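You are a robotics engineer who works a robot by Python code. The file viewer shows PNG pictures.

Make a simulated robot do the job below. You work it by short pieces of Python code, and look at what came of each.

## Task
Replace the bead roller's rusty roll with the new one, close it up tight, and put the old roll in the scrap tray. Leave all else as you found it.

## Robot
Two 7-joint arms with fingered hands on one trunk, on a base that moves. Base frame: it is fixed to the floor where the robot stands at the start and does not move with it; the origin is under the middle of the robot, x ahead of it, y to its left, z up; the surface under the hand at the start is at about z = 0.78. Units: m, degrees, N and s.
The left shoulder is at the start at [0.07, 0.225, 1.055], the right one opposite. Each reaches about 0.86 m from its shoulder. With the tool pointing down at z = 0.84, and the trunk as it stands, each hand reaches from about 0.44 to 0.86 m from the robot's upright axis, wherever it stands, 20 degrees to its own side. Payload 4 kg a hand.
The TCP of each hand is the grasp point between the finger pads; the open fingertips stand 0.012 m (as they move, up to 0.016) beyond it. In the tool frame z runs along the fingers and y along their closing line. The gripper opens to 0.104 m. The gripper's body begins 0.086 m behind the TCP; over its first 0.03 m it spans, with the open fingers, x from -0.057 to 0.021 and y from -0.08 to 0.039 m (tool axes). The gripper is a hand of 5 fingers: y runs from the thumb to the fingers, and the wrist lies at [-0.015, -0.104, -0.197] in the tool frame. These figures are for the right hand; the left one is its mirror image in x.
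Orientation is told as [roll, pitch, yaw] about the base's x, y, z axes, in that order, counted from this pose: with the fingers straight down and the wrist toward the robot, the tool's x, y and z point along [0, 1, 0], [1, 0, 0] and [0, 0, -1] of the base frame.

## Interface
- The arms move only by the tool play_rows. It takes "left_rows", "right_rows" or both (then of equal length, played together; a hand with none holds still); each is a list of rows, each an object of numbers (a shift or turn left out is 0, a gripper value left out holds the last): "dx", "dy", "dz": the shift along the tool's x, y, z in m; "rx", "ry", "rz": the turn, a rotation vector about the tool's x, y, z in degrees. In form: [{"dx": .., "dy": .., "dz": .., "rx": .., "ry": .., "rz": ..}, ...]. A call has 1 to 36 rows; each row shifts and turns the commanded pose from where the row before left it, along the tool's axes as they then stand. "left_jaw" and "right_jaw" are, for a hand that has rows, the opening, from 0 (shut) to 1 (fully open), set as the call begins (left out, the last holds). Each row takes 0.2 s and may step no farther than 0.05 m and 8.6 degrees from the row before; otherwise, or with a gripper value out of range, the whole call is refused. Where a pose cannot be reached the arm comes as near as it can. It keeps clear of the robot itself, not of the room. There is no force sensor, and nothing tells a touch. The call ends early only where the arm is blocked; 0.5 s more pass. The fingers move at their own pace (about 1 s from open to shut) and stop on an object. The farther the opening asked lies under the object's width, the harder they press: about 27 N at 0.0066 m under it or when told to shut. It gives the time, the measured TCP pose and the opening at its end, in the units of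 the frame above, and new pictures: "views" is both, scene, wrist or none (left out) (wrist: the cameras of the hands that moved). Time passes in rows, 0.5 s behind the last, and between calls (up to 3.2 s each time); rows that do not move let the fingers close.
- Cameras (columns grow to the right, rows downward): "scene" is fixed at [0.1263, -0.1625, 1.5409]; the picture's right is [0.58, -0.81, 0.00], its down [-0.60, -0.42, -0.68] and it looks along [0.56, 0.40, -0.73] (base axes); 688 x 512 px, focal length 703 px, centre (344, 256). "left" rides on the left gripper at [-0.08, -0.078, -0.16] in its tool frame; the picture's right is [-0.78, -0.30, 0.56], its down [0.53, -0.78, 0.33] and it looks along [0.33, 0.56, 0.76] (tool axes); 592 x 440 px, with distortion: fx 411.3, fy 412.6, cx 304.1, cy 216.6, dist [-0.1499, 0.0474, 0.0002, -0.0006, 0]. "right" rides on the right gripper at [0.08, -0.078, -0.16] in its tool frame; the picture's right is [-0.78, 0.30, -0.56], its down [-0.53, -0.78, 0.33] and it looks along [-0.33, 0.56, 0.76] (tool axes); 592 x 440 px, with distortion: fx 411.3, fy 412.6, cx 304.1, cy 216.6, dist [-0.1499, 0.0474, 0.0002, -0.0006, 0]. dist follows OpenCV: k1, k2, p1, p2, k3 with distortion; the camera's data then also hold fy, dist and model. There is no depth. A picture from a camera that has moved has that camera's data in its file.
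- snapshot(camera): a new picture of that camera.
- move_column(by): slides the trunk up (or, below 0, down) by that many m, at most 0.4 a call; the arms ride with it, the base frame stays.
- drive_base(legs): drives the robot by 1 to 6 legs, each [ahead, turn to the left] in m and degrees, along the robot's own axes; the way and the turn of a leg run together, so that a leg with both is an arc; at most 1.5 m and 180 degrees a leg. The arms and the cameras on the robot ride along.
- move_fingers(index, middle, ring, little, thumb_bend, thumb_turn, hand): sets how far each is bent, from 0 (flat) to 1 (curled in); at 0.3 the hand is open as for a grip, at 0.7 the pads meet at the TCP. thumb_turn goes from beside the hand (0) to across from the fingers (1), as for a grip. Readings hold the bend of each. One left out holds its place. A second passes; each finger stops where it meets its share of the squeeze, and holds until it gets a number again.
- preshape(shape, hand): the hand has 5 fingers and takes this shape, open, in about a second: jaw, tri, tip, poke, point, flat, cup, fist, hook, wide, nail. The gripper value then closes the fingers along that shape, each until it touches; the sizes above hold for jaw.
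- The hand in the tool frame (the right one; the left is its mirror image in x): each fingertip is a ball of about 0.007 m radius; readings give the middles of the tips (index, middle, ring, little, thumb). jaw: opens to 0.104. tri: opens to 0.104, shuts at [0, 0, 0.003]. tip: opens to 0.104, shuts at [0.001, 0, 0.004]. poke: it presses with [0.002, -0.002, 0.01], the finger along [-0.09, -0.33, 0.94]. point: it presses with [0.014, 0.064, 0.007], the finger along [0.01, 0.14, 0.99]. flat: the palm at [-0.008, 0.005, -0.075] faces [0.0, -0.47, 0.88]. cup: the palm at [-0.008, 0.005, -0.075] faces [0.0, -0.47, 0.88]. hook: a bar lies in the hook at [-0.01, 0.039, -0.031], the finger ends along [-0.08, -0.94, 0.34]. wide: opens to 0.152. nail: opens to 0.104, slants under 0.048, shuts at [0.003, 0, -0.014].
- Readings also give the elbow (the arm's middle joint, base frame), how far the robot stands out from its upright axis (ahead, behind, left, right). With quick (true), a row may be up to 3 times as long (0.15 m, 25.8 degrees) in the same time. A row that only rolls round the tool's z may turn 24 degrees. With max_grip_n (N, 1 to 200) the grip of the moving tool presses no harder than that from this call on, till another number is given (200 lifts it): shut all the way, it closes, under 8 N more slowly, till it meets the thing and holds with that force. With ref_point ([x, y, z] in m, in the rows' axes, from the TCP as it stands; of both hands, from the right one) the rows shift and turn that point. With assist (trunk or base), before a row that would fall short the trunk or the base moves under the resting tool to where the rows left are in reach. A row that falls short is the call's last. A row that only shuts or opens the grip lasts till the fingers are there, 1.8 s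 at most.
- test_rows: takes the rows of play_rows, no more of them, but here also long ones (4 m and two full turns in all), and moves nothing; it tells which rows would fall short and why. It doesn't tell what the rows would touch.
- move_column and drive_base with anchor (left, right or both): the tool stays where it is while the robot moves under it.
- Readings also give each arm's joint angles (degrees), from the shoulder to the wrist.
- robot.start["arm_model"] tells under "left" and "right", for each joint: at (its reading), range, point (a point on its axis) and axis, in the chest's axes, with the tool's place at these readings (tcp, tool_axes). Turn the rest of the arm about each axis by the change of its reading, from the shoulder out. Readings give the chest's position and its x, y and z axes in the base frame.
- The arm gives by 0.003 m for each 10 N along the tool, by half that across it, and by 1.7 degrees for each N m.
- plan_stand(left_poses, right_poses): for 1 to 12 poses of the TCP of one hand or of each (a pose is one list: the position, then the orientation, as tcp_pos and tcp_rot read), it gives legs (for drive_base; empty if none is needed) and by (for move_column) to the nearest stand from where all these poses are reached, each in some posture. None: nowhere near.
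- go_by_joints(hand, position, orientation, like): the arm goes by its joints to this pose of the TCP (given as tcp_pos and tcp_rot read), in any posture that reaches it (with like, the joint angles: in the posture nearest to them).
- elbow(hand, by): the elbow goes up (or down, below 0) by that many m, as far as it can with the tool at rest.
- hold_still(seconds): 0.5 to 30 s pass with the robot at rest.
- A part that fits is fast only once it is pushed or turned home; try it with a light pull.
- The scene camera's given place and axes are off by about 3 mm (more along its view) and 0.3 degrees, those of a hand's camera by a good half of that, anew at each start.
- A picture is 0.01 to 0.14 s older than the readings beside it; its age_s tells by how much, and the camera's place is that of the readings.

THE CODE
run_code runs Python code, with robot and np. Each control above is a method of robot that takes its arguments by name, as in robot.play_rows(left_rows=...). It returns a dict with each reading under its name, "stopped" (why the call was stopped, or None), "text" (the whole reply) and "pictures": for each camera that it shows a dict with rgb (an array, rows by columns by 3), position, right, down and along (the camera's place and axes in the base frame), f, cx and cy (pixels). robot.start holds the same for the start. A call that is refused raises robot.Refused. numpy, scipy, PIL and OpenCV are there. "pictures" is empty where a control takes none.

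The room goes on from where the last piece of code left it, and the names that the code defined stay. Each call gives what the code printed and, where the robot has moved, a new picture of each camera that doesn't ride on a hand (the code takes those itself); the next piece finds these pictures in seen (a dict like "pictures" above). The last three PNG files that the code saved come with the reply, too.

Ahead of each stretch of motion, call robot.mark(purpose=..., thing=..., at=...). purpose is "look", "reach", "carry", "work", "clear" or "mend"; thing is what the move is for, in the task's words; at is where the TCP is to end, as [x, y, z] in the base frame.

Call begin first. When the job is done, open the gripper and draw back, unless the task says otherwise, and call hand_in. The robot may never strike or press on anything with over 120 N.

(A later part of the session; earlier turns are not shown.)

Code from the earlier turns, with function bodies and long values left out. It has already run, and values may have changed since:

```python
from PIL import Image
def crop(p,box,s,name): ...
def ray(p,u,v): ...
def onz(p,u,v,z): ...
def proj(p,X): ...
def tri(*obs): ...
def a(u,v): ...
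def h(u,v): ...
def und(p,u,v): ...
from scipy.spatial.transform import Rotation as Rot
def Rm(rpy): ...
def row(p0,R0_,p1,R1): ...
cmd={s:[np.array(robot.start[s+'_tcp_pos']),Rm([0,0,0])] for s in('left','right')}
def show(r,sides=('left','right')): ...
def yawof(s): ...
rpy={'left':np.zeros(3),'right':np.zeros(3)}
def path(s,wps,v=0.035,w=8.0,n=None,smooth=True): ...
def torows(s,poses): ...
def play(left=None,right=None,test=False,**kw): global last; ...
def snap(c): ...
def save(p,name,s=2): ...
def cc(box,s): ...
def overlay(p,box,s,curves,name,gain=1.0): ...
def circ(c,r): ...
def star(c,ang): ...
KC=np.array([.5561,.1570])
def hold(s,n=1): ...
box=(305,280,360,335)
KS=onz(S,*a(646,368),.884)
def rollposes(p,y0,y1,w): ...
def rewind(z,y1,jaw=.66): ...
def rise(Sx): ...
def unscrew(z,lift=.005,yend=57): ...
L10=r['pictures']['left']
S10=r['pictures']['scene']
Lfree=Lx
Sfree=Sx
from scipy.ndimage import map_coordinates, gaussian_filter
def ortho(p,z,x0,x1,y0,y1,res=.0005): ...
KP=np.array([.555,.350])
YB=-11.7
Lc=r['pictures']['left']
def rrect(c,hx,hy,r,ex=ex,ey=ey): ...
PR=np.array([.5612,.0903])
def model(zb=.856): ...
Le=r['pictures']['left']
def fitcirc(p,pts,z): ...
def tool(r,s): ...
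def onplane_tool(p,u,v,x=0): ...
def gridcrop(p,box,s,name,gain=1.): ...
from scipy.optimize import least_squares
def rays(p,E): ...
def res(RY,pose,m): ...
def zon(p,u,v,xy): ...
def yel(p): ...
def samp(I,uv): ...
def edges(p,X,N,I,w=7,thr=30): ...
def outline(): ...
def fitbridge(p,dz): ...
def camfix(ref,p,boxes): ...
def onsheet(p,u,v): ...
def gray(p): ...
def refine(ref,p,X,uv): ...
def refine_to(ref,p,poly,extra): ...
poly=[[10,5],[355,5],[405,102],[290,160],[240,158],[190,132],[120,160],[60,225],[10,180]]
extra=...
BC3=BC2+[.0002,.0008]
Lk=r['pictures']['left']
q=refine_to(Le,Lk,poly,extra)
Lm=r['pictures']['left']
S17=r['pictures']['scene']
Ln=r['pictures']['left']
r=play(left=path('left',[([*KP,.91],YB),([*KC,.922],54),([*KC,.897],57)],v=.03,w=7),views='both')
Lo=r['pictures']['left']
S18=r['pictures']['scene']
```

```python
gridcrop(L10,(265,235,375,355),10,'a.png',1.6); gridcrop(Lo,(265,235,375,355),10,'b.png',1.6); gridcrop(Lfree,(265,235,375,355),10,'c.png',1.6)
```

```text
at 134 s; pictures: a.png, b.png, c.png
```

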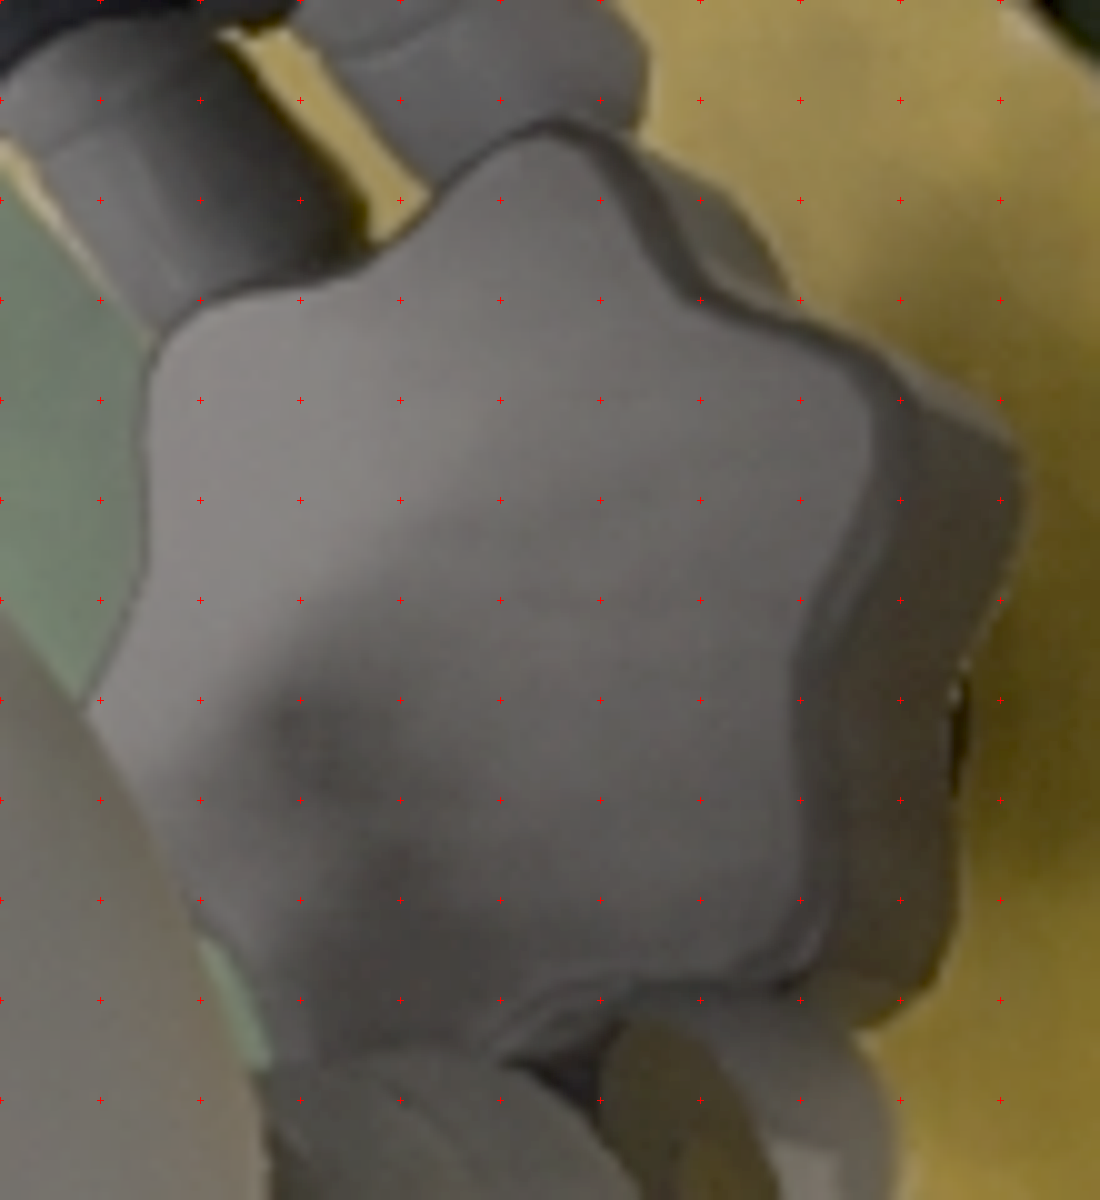

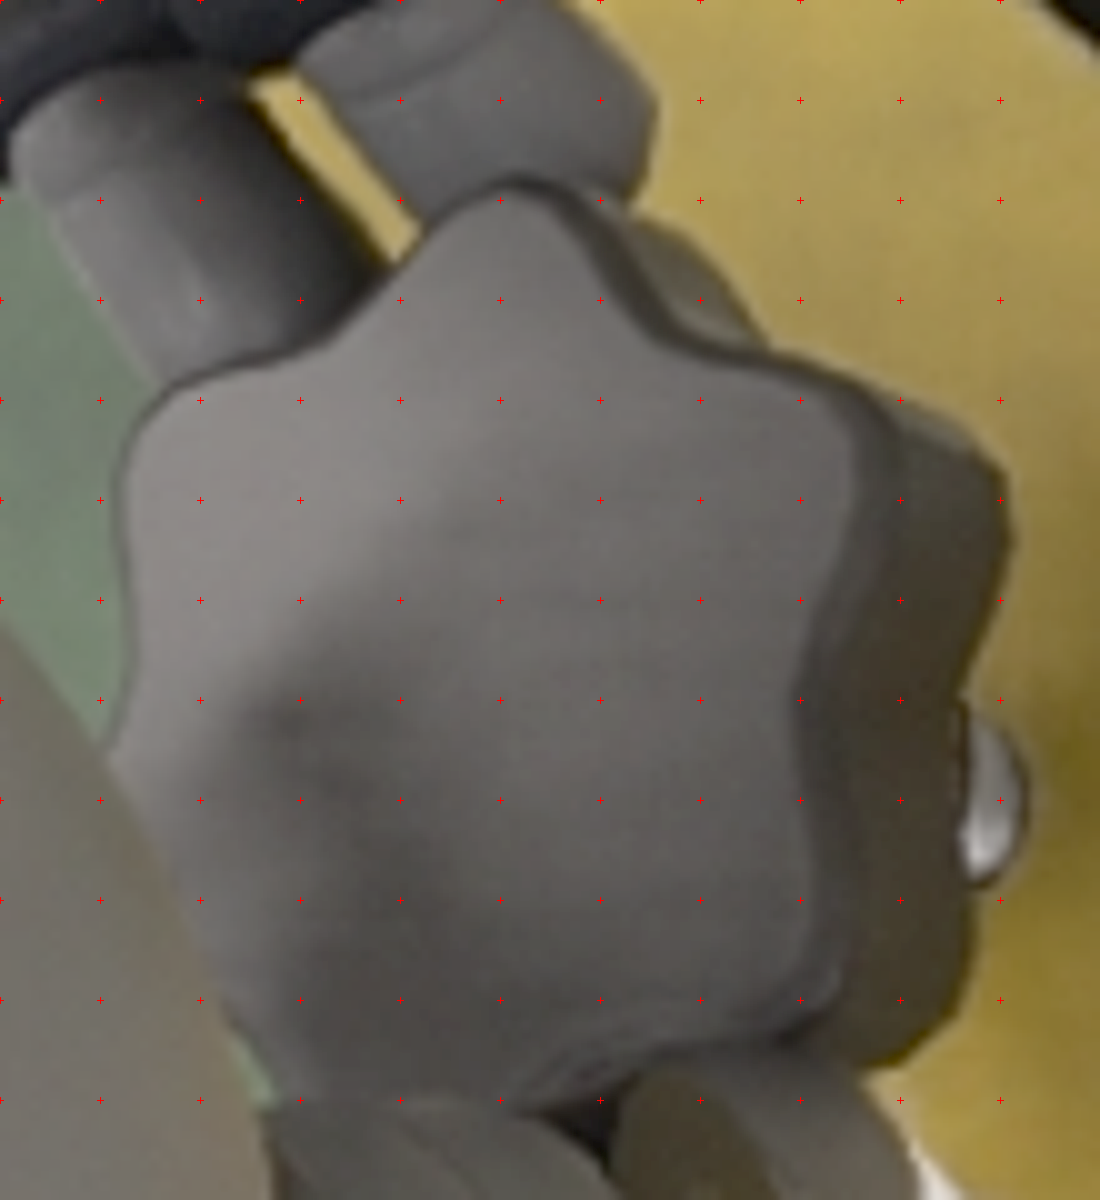

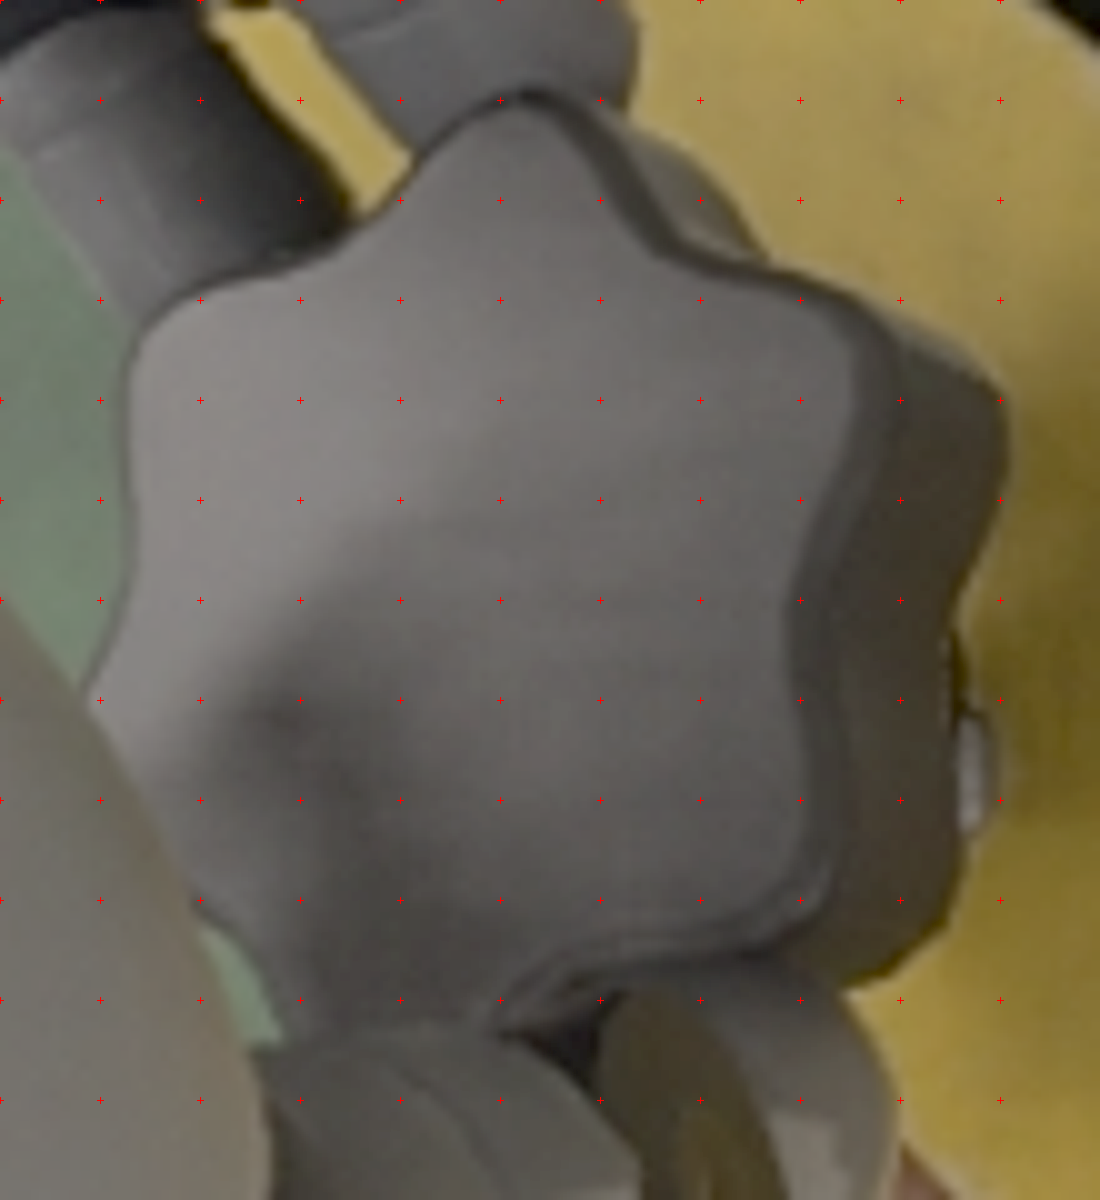

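```python
gk=cc((265,235),10)
top_pts=[(95,690),(125,620),(143,560),(145,500),(143,440),(148,380),(170,335),(210,303),(260,290),(320,282),(380,253),(420,215),(470,165),(520,130),(560,125),(600,155),(630,200),(660,255),(700,300),(760,325),(810,345),(855,375),(872,430),(865,490),(835,560),(805,630),(793,700),(798,780),(803,860),(795,925),(760,965),(690,975),(620,975),(560,990),(510,1030),(215,940),(245,990),(265,1040)]
bot_pts=[(735,205),(765,245),(785,280),(1015,455),(1027,500),(1018,560),(995,615),(975,655),(962,840),(960,900),(948,960),(920,1000),(880,1022)]
ZT=.889
def withn(pts,z,groups):
    X=np.array([onz(L10,*gk(*q),z) for q in pts]); N=np.zeros_like(X)
    for a_,b_ in groups:
        T_=np.gradient(X[a_:b_],axis=0); N[a_:b_]=np.c_[T_[:,1],-T_[:,0],0*T_[:,0]]
    return X,N/np.linalg.norm(N,axis=1)[:,None]
Xt,Nt=withn(top_pts,ZT,[(0,35),(35,38)]); Xb_,Nb=withn(bot_pts,ZT-.011,[(0,3),(3,8),(8,13)])
XK=np.vstack([Xt,Xb_]); NK=np.vstack([Nt,Nb])
def starres(x,X):
    d=X[:,:2]-x[:2]; return np.hypot(*d.T)-(x[3]+x[4]*np.cos(6*(np.arctan2(d[:,1],d[:,0])-x[2])))
sf=least_squares(lambda x:np.r_[starres(x,Xt[:14]),starres(x,Xt[35:]),starres(x,Xb_)]*1000,[.555,.157,np.radians(24),.022,.0026],x_scale=[.001,.001,.1,.001,.001]); print(sf.x,sf.fun.std())
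C0=np.r_[sf.x[:2],ZT]
def lg(p): return gaussian_filter(np.log(p['rgb'].astype(float)[...,:2].mean(2)+8),.5)
def prof(p,I,X,N,t):
    uv=proj(p,X); nn=proj(p,X+N*.001)-uv; tn=proj(p,X+np.cross([0,0,1],N)*.001)-uv
    tn/=np.linalg.norm(tn,axis=1)[:,None]; m=np.c_[tn[:,1],-tn[:,0]]; m*=np.sign((m*nn).sum(1))[:,None]
    pr=sum(samp(I,uv[:,None]+t[None,:,None]*m[:,None]+o*tn[:,None]) for o in(-1,0,1))
    return np.gradient(pr,axis=1),uv,m
t0=np.arange(-25,26)*.1; G0=prof(L10,lg(L10),XK,NK,t0)[0]
TK=lambda x,X:Rot.from_rotvec(x[3:]).apply(X-C0)+C0+x[:3]
def fitknob(p,x):
    I=lg(p); x=np.array(x,float)
    for w in(50,30,15,10):
        t=np.arange(-25-w,26+w)*.1; G,uv,m=prof(p,I,TK(x,XK),Rot.from_rotvec(x[3:]).apply(NK),t)
        sh=[];q=[]
        for a_,b_ in zip(G0,G):
            W=np.lib.stride_tricks.sliding_window_view(b_,51); c=W@a_/np.linalg.norm(a_)/(np.linalg.norm(W,axis=1)+.2*np.linalg.norm(a_)); sh.append((c.argmax()-w)*.1); q.append(c.max())
        e=uv+np.array(sh)[:,None]*m; k=np.array(q)>.55
        s=least_squares(lambda x:((proj(p,TK(x,XK))-e)*m).sum(1)[k],x,loss='soft_l1',f_scale=.2,x_scale=[.001]*3+[.03]*3); x=s.x
    print('n',k.sum(),'rms',s.fun.std().round(2),'top mm',x[:3]*1000,'rot',np.degrees(x[3:]),'foot',(TK(x,C0-[0,0,.028])-C0+[0,0,.028])*1000); return x
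poly2=[[330,3],[585,3],[585,195],[470,118],[420,92]]
extra2=[((343,133),.809),((464,368),.857),((322,200),.84),((518,375),.84),((112,148),.784),((100,85),.82),((77,101),.87),((95,97),.84),((123,42),.79),((505,228),.809),((345,425),.809)]
for p,x0 in((Lfree,[-.001,.001,.009,0,0,0]),(Lo,[-.003,-.001,.009,0,0,.05])):
    q=refine_to(L10,p,poly2,extra2); xk=fitknob(q,x0)
    print('pinR check',camfix(L10,q,[[*PR,.857],[.6619,.2598,.809]]))
overlay(q,(265,235,375,355),8,[TK(xk,XK)],'a.png',1.6);
```

```text
[0.5529 0.1552 0.3944 0.0223 0.0023] 0.195231684682407
[[-0.4000000059604645, -1.399999976158142], [-1.399999976158142, -4.5], [0.5, -1.899999976158142], [-1.5, -4.599999904632568], [0.10000000149011612, -1.2999999523162842], [0.10000000149011612, -0.6000000238418579], [-1.7000000476837158, -1.399999976158142], [-0.20000000298023224, -0.8999999761581421], [-0.0, -0.30000001192092896], [-1.100000023841858, -2.4000000953674316], [-0.5, -3.4000000953674316]]
cam corr mm [-1.3047 -1.366   0.7631] deg [-0.0745  0.0039 -0.0393] rms 0.47 40
n 51 rms 0.2 top mm [0.9218 2.3494 8.4581] rot [-0.4879 -0.4778  3.3642] foot [1.1621 2.1179 8.4601]
pinR check [[ 0.      0.      0.9834]
 [ 0.     -0.1     0.9882]]
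[[0.4000000059604645, -0.30000001192092896], [-1.7999999523162842, -2.9000000953674316], [0.5, 0.10000000149011612], [-1.399999976158142, -1.399999976158142], [2.5, -3.9000000953674316], [0.800000011920929, -1.0], [-0.20000000298023224, -1.0], [1.0, -1.399999976158142], [0.5, 0.4000000059604645], [-1.0, -0.4000000059604645], [-1.0, -1.899999976158142]]
cam corr mm [ 0.1302 -1.1755  1.2433] deg [-0.0331  0.0435  0.137 ] rms 0.59 39
n 48 rms 0.25 top mm [-1.9316  1.2405  9.9195] rot [-0.0183 -0.7686  4.8262] foot [-1.556   1.2474  9.922 ]
pinR check [[0.1    0.1    0.9686]
 [0.2    0.2    0.987 ]]
at 134 s; pictures: a.png
```

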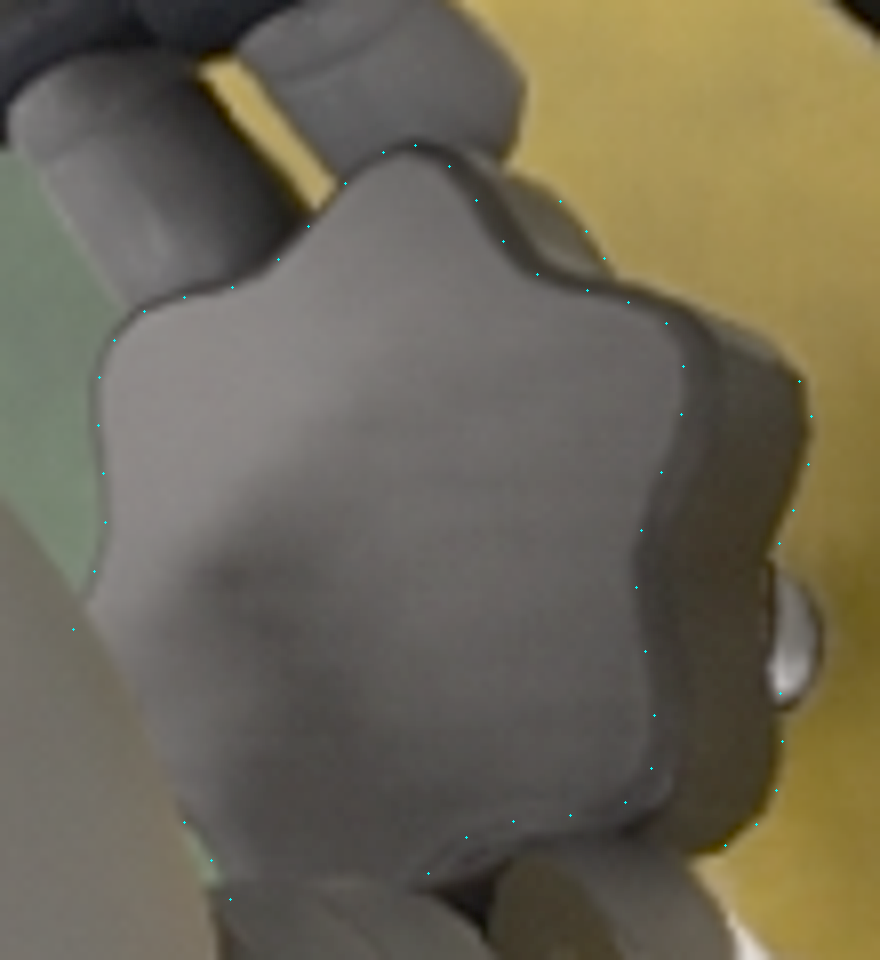

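```python
def scenestar(x):
    c=np.r_[KS[:2],KS[2]+.005]; X=star(c,np.degrees(sf.x[2])); X2=X-[0,0,.012]
    f=lambda X:Rot.from_rotvec(x[3:]).apply(X-c)+c+x[:3]
    return [f(X),f(X2)]
xf=np.r_[.00092,.00235,.00846,np.radians([-.49,-.48,3.36])]
bx2=(308,283,345,326)
Image.fromarray(np.hstack([overlay(p,bx2,13,scenestar(x),'a.png',1.8) for p,x in((S10,np.zeros(6)),(Sfree,xf),(S18,xk))])).save('a.png')
```

```text
at 134 s; pictures: a.png
```

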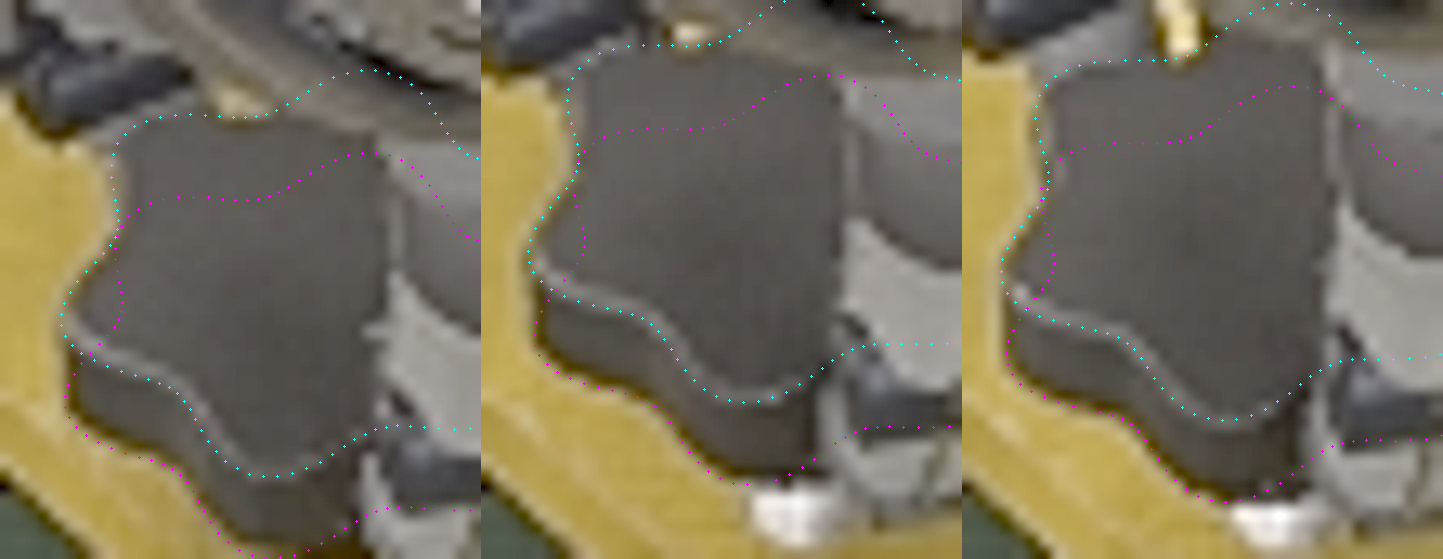

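```python
KC2=KC+[.0019,-.0012]
ps=[np.r_[KC2,z,0,0,57] for z in(.8965,.8955,.893,.8905,.888)]
r=play(left=ps,views='both'); Lp=r['pictures']['left']; S19=r['pictures']['scene']
q=refine_to(L10,Lp,poly2,extra2); xk=fitknob(q,[0,0,.003,0,0,.08])
overlay(q,(265,235,375,355),8,[TK(xk,XK)],'b.png',1.6)
Image.fromarray(np.hstack([overlay(p,bx2,13,scenestar(x),'a.png',1.8) for p,x in((S10,np.zeros(6)),(S19,xk))])).save('a.png')
```

```text
t 135.4 stopped None
left [0.5576, 0.157, 0.89] [-0.2, -0.1, 57.1] open 0.0327 cmd [0.558  0.1558 0.888 ] [ 0.  0. 57.]
  tips [[-0.0077, 0.0235, 0.0042], [0.0086, 0.0221, 0.0033], [0.0245, -0.005, -0.0649], [0.0371, -0.0052, -0.071], [0.0002, -0.0306, 0.0028]] bend [0.57, 0.58, 1.0, 1.0, 0.55, 1.0]
  q [112.8, 24.9, -113.7, 99.6, 78.8, -96.2, 127.5] elbow [0.3585, 0.3486, 1.1672]
[[-0.4000000059604645, -2.799999952316284], [-0.6000000238418579, -4.0], [0.30000001192092896, -1.399999976158142], [0.0, -3.0], [-1.7999999523162842, -1.399999976158142], [-0.800000011920929, -2.299999952316284], [-1.2999999523162842, -3.200000047683716], [-1.0, -2.200000047683716], [-0.699999988079071, -2.4000000953674316], [-8.100000381469727, -8.300000190734863], [-0.30000001192092896, -3.299999952316284]]
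cam corr mm [-1.2767 -0.1876  0.119 ] deg [-0.2271  0.0097  0.087 ] rms 0.45 40
n 47 rms 0.19 top mm [ 0.2066 -0.0462  1.0363] rot [0.0639 0.0772 4.9364] foot [ 0.1675 -0.0166  1.0363]
at 135 s; pictures: scene, b.png, a.png
```

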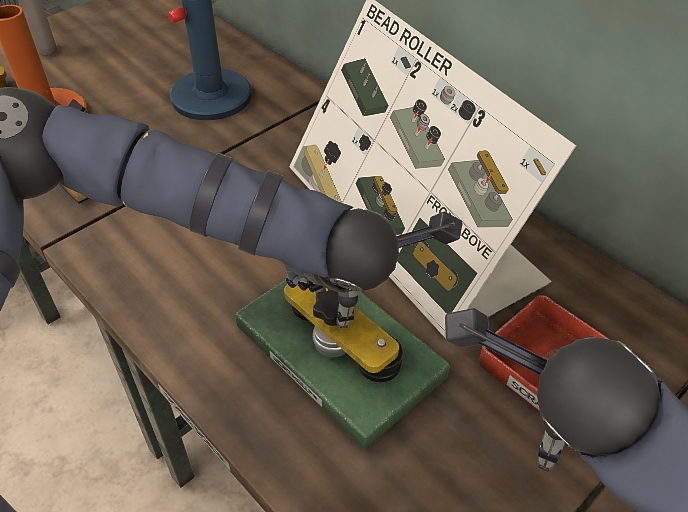

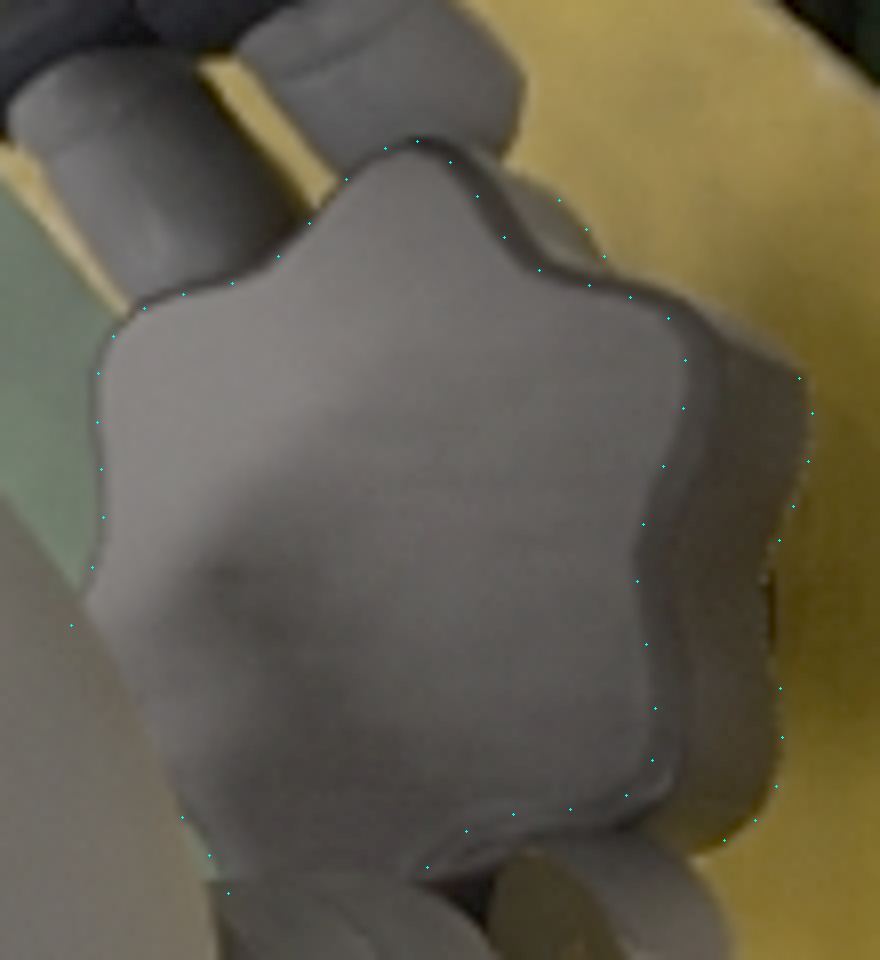

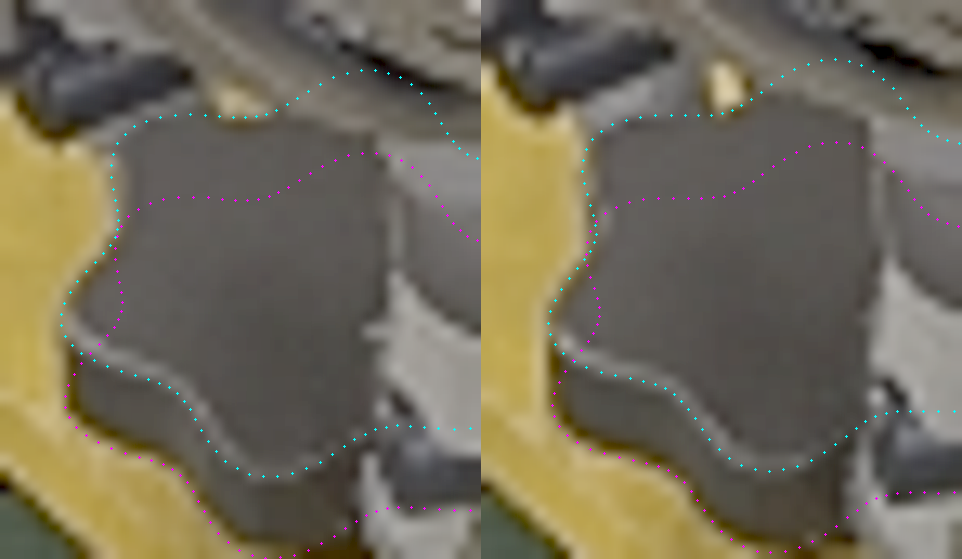

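```python
robot.mark(purpose='work',thing='knob of the bead roller (screw on)',at=[*KC,.884])
n=31; sp=np.ones(n); sp[0]=sp[-1]=.4; sp[1]=sp[-2]=.8; f=np.cumsum(sp)/sp.sum()
u=lambda y:np.array([np.cos(np.radians(y)),np.sin(np.radians(y))])
A0=KC2-.0046*u(57); ps=[np.r_[KC2,.886,0,0,57]]
for t in f:
    y=57-240*t; w=min(1,t*1.6); ps.append(np.r_[A0*(1-w)+KC*w+(.0046-.0016*t)*u(y),.8858-.001*t,0,0,y])
play(left=ps,test=True)
r=play(left=ps,views='both'); Lq=r['pictures']['left']; S20=r['pictures']['scene']
save(Lq,'a.png')
```

```text
32 every row is in reach
left fingertips at the last pose, as now bent (base frame): [[0.53, 0.166, 0.883], [0.529, 0.15, 0.884], [0.556, 0.132, 0.952], [0.555, 0.12, 0.958], [0.582, 0.156, 0.884]]
t 142.2 stopped None
left [0.5518, 0.1575, 0.8882] [-0.1, -0.3, 177.1] open 0.0323 cmd [0.5531 0.1572 0.8848] [  0.   0. 177.]
  tips [[-0.0106, 0.0225, 0.0044], [0.0078, 0.0247, 0.0043], [0.0252, -0.0033, -0.0643], [0.0371, -0.0052, -0.071], [0.0019, -0.0289, 0.003]] bend [0.57, 0.57, 1.0, 1.0, 0.58, 1.0]
  q [100.1, 15.3, -108.4, 51.5, 127.6, -115.9, -145.4] elbow [0.3891, 0.2952, 1.1105]
at 142 s; pictures: scene, a.png
```

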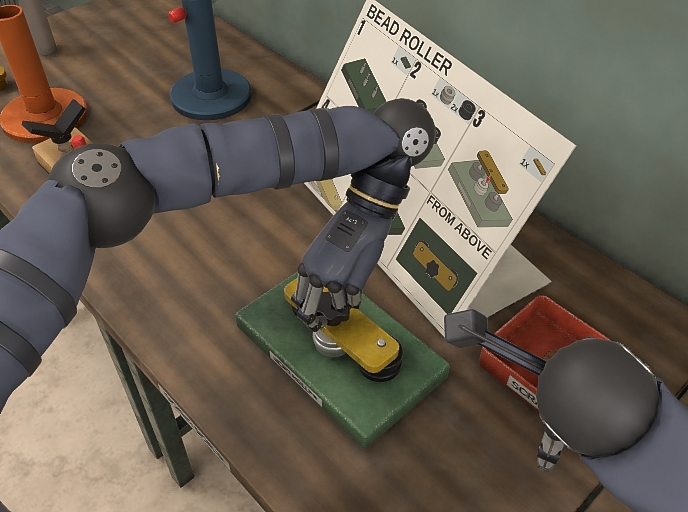

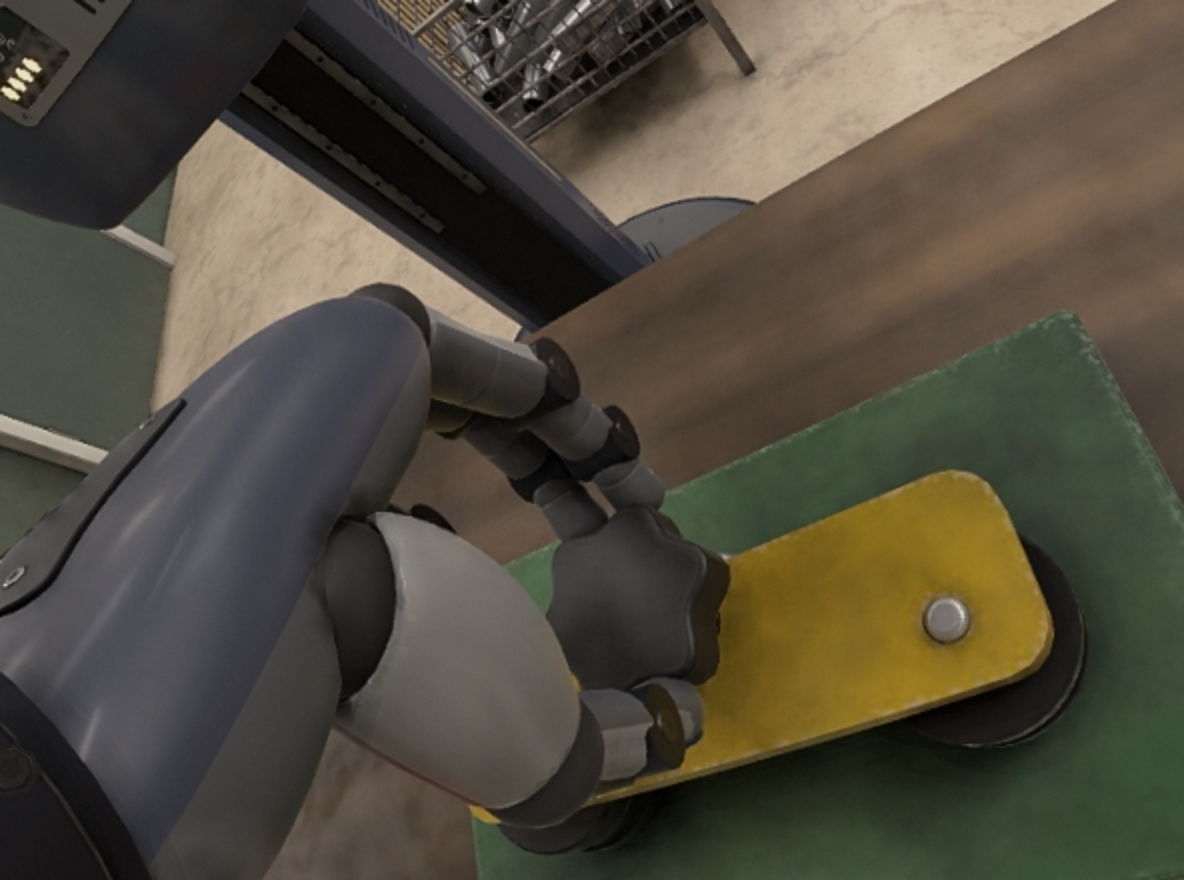

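```python
KA=np.array([.5556,.1535])
def windback(z,y1=57,jaw=.66):
    y0=rpy['left'][2]; p=np.r_[KC*.5+KA*.5,z]
    ps=[np.r_[cmd['left'][0][:2],z,0,0,y0],np.r_[p,0,0,y0]]+rollposes(p,y0,y1,22); ps[-1][:2]=KA
    return play(left=ps,left_jaw=jaw,views='both')
def meas(r,x0):
    q=refine_to(L10,r['pictures']['left'],poly2,extra2); x=fitknob(q,x0); print('scene rise',rise(r['pictures']['scene'])); return q,x
r=windback(.8865); q,xk=meas(r,[0,0,0,0,0,.08]); S21=r['pictures']['scene']
overlay(q,(265,235,375,355),8,[TK(xk,XK)],'b.png',1.6)
Image.fromarray(np.hstack([overlay(p,bx2,13,scenestar(x),'a.png',1.8) for p,x in((S10,np.zeros(6)),(S21,xk))])).save('a.png')
```

```text
t 146.2 stopped None
left [0.5545, 0.155, 0.89] [0.1, 0.0, 57.2] open 0.0694 cmd [0.5556 0.1535 0.8865] [ 0.  0. 57.]
  tips [[-0.0093, 0.0405, 0.0038], [0.0087, 0.0416, 0.0044], [0.0248, -0.0071, -0.0567], [0.0364, -0.0081, -0.062], [-0.0009, -0.0432, 0.0028]] bend [0.44, 0.44, 0.95, 0.96, 0.43, 0.99]
  q [120.9, 20.0, -125.2, 100.1, 86.4, -86.8, 129.7] elbow [0.3453, 0.3208, 1.2088]
[[0.20000000298023224, -0.4000000059604645], [-0.8999999761581421, -2.4000000953674316], [0.30000001192092896, 0.20000000298023224], [-0.6000000238418579, -1.2999999523162842], [0.8999999761581421, -2.200000047683716], [-0.0, -0.5], [0.5, 0.4000000059604645], [0.10000000149011612, -0.4000000059604645], [-0.0, 0.10000000149011612], [-0.20000000298023224, -0.6000000238418579], [4.099999904632568, 3.700000047683716]]
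cam corr mm [-0.0615 -0.7528  1.027 ] deg [-0.0203  0.1141 -0.013 ] rms 0.56 39
n 48 rms 0.14 top mm [ 0.1036 -0.0937  0.5146] rot [-0.2182  0.1816  2.5631] foot [ 0.0173 -0.2023  0.5149]
scene rise (np.float64(4.981024667931688), np.float64(-0.125), 0.9285364747047424)
at 146 s; pictures: scene, b.png, a.png
```

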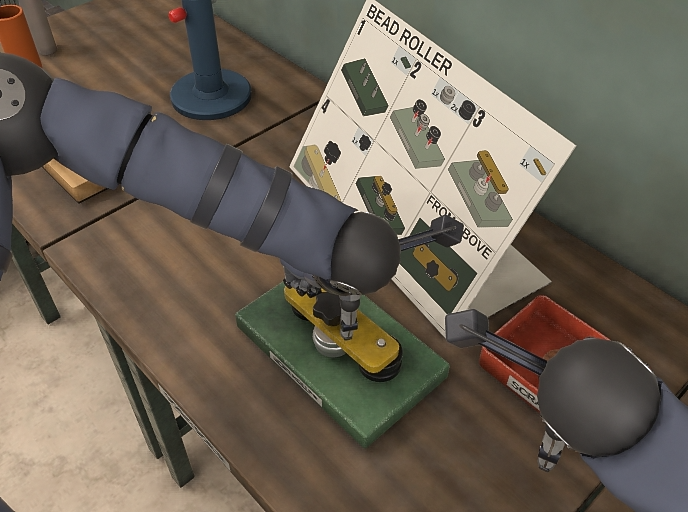

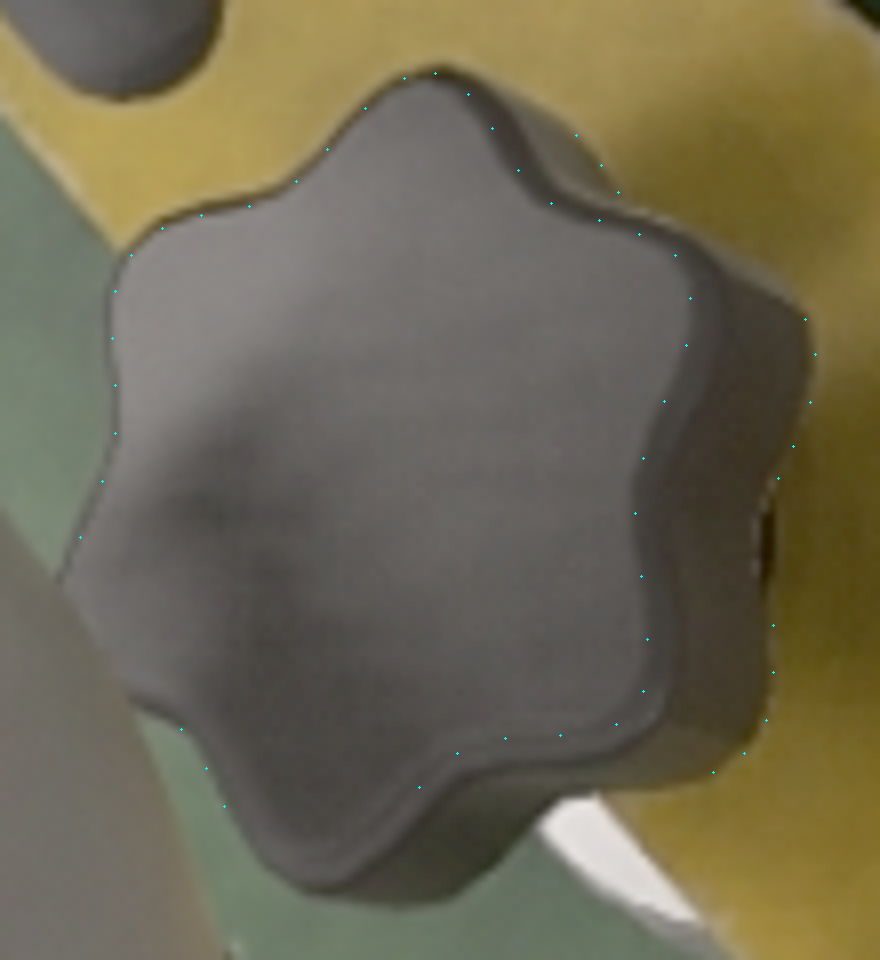

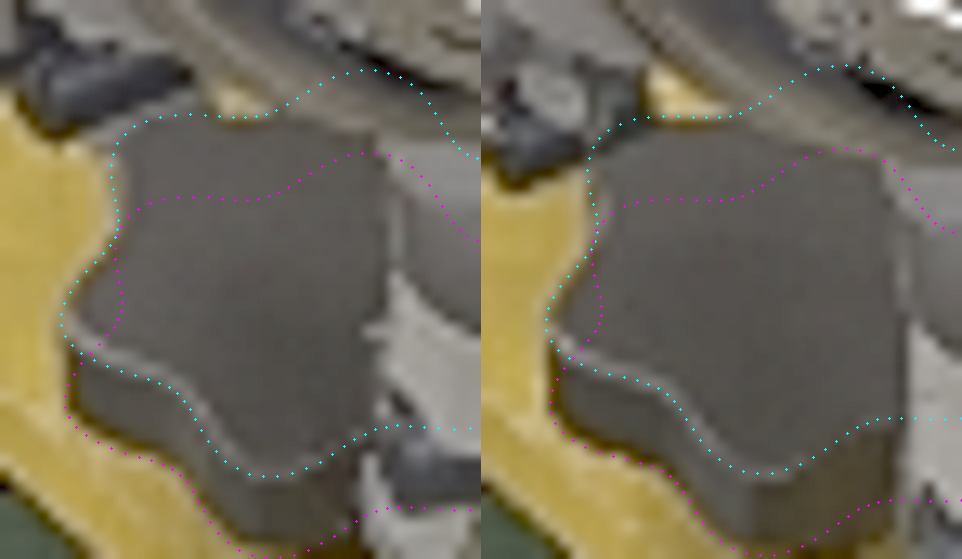

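```python
def screw(z,y1=-183,w=18,press=.001):
    y0=rpy['left'][2]
    if abs(cmd['left'][0][2]-z)>1e-5: play(left=[np.r_[KA,z,0,0,y0]])
    play(left=hold('left'),left_jaw=0.)
    ps=rollposes(np.r_[KA*.6+KC*.4,z-press],y0,y1,w); ps[-1][:2]=KC
    return play(left=ps,views='both')
r=screw(.884)
r=windback(.883); q,xk=meas(r,[0,0,-.001,0,0,.05])
r=screw(.883)
r=windback(.882); q,xk=meas(r,[0,0,-.002,0,0,.05]); S21=r['pictures']['scene']
overlay(q,(265,235,375,355),8,[TK(xk,XK)],'b.png',1.6)
Image.fromarray(np.hstack([overlay(p,bx2,13,scenestar(x),'a.png',1.8) for p,x in((S10,np.zeros(6)),(S21,xk))])).save('a.png')
```

```text
t 146.9 stopped None
left [0.5544, 0.1541, 0.8865] [0.1, 0.1, 57.1] open 0.0694 cmd [0.5556 0.1535 0.884 ] [ 0.  0. 57.]
  tips [[-0.0093, 0.0405, 0.0038], [0.0087, 0.0416, 0.0044], [0.0248, -0.0071, -0.0567], [0.0364, -0.0081, -0.062], [-0.0009, -0.0432, 0.0028]] bend [0.44, 0.44, 0.95, 0.96, 0.43, 0.99]
  q [120.6, 20.0, -125.3, 100.1, 86.2, -86.5, 129.8] elbow [0.3454, 0.3213, 1.2103]
t 149.0 stopped None
left [0.5543, 0.1542, 0.8862] [0.1, 0.1, 57.1] open 0.0367 cmd [0.5556 0.1535 0.884 ] [ 0.  0. 57.]
  tips [[-0.0088, 0.0268, 0.0035], [0.008, 0.0283, 0.0029], [0.0246, -0.0067, -0.0617], [0.0368, -0.0068, -0.0674], [-0.0001, -0.0258, 0.0034]] bend [0.54, 0.54, 0.99, 1.0, 0.55, 1.0]
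  q [120.6, 20.0, -125.3, 100.1, 86.2, -86.5, 129.8] elbow [0.3454, 0.3213, 1.2103]
t 152.6 stopped None
left [0.5542, 0.1583, 0.8863] [0.5, -0.2, 177.1] open 0.035 cmd [0.5561 0.157  0.883 ] [  0.   0. 177.]
  tips [[-0.0082, 0.0256, 0.0041], [0.0081, 0.0274, 0.0038], [0.0256, -0.0042, -0.0657], [0.0365, -0.0051, -0.0706], [0.0023, -0.0261, 0.0016]] bend [0.55, 0.54, 1.0, 1.0, 0.58, 1.0]
  q [100.8, 14.6, -110.1, 50.3, 129.2, -115.5, -146.9] elbow [0.3911, 0.2883, 1.1102]
t 157.4 stopped None
left [0.5521, 0.1546, 0.885] [0.0, 0.1, 57.0] open 0.0687 cmd [0.5556 0.1535 0.883 ] [ 0.  0. 57.]
  tips [[-0.0088, 0.0419, 0.0044], [0.0087, 0.0419, 0.0042], [0.0244, -0.0071, -0.055], [0.0361, -0.0079, -0.0625], [-0.0001, -0.0434, 0.004]] bend [0.43, 0.43, 0.95, 0.96, 0.45, 0.99]
  q [119.9, 20.7, -124.3, 100.4, 85.4, -87.4, 130.0] elbow [0.3502, 0.3267, 1.2062]
[[-2.0, -0.30000001192092896], [-2.799999952316284, -0.800000011920929], [-2.0, 0.20000000298023224], [-2.200000047683716, -0.6000000238418579], [-2.5, 0.0], [-1.899999976158142, -0.4000000059604645], [-1.899999976158142, -0.10000000149011612], [-1.899999976158142, -0.4000000059604645], [-1.7999999523162842, -0.5], [-3.0, -0.20000000298023224], [2.0999999046325684, 4.300000190734863]]
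cam corr mm [-0.3237 -0.3529  0.4424] deg [-0.2415 -0.1958 -0.0641] rms 0.86 36
n 42 rms 0.16 top mm [ 0.1086 -0.0817 -0.9211] rot [-0.1256  0.0292  0.6969] foot [ 0.0947 -0.1431 -0.921 ]
scene rise (np.float64(4.506641366223909), np.float64(-0.125), 0.8995605707168579)
t 159.5 stopped None
left [0.5531, 0.1556, 0.8851] [0.2, -0.1, 57.1] open 0.0353 cmd [0.5556 0.1535 0.883 ] [ 0.  0. 57.]
  tips [[-0.0089, 0.0265, 0.0034], [0.0087, 0.0281, 0.0041], [0.0247, -0.007, -0.0613], [0.0358, -0.0083, -0.0668], [-0.0009, -0.0262, 0.0031]] bend [0.55, 0.54, 0.99, 1.0, 0.55, 1.0]
  q [119.8, 20.5, -124.3, 100.1, 85.4, -87.5, 129.8] elbow [0.3486, 0.3227, 1.2042]
t 163.1 stopped None
left [0.5543, 0.1552, 0.8837] [0.0, -0.2, 177.3] open 0.0341 cmd [0.5561 0.157  0.882 ] [  0.   0. 177.]
  tips [[-0.0083, 0.0258, 0.0032], [0.0095, 0.0264, 0.004], [0.0248, -0.0045, -0.0659], [0.0366, -0.0051, -0.0707], [0.0005, -0.0276, 0.0034]] bend [0.55, 0.55, 1.0, 1.0, 0.55, 1.0]
  q [99.7, 14.9, -108.3, 51.0, 127.5, -115.4, -145.5] elbow [0.3928, 0.2917, 1.108]
t 167.8 stopped None
left [0.5534, 0.1532, 0.8842] [-0.1, -0.1, 57.2] open 0.0704 cmd [0.5556 0.1535 0.882 ] [ 0.  0. 57.]
  tips [[-0.0092, 0.0423, 0.0042], [0.0094, 0.0409, 0.0041], [0.0252, -0.0069, -0.0561], [0.0358, -0.007, -0.0619], [-0.0002, -0.0418, 0.0031]] bend [0.43, 0.44, 0.95, 0.96, 0.43, 0.99]
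  q [118.2, 21.2, -122.4, 100.1, 84.0, -89.0, 130.2] elbow [0.3515, 0.3267, 1.1996]
[[0.0, -1.2000000476837158], [-1.5, -4.099999904632568], [-0.0, -0.5], [-1.2000000476837158, -3.0999999046325684], [2.9000000953674316, -4.300000190734863], [-0.8999999761581421, -1.100000023841858], [3.0999999046325684, 5.0], [-0.10000000149011612, -1.600000023841858], [-1.600000023841858, 1.899999976158142], [-1.0, -1.7999999523162842], [3.299999952316284, 4.400000095367432]]
cam corr mm [-0.9722 -0.7893  0.1565] deg [-0.0922 -0.0096 -0.0212] rms 0.71 35
n 44 rms 0.17 top mm [-0.0694  0.3713 -2.0163] rot [-0.0808 -0.0283  0.488 ] foot [-0.0554  0.3318 -2.0163]
scene rise (np.float64(3.557874762808349), np.float64(-0.125), 0.9003416895866394)
at 168 s; pictures: scene, b.png, a.png
```

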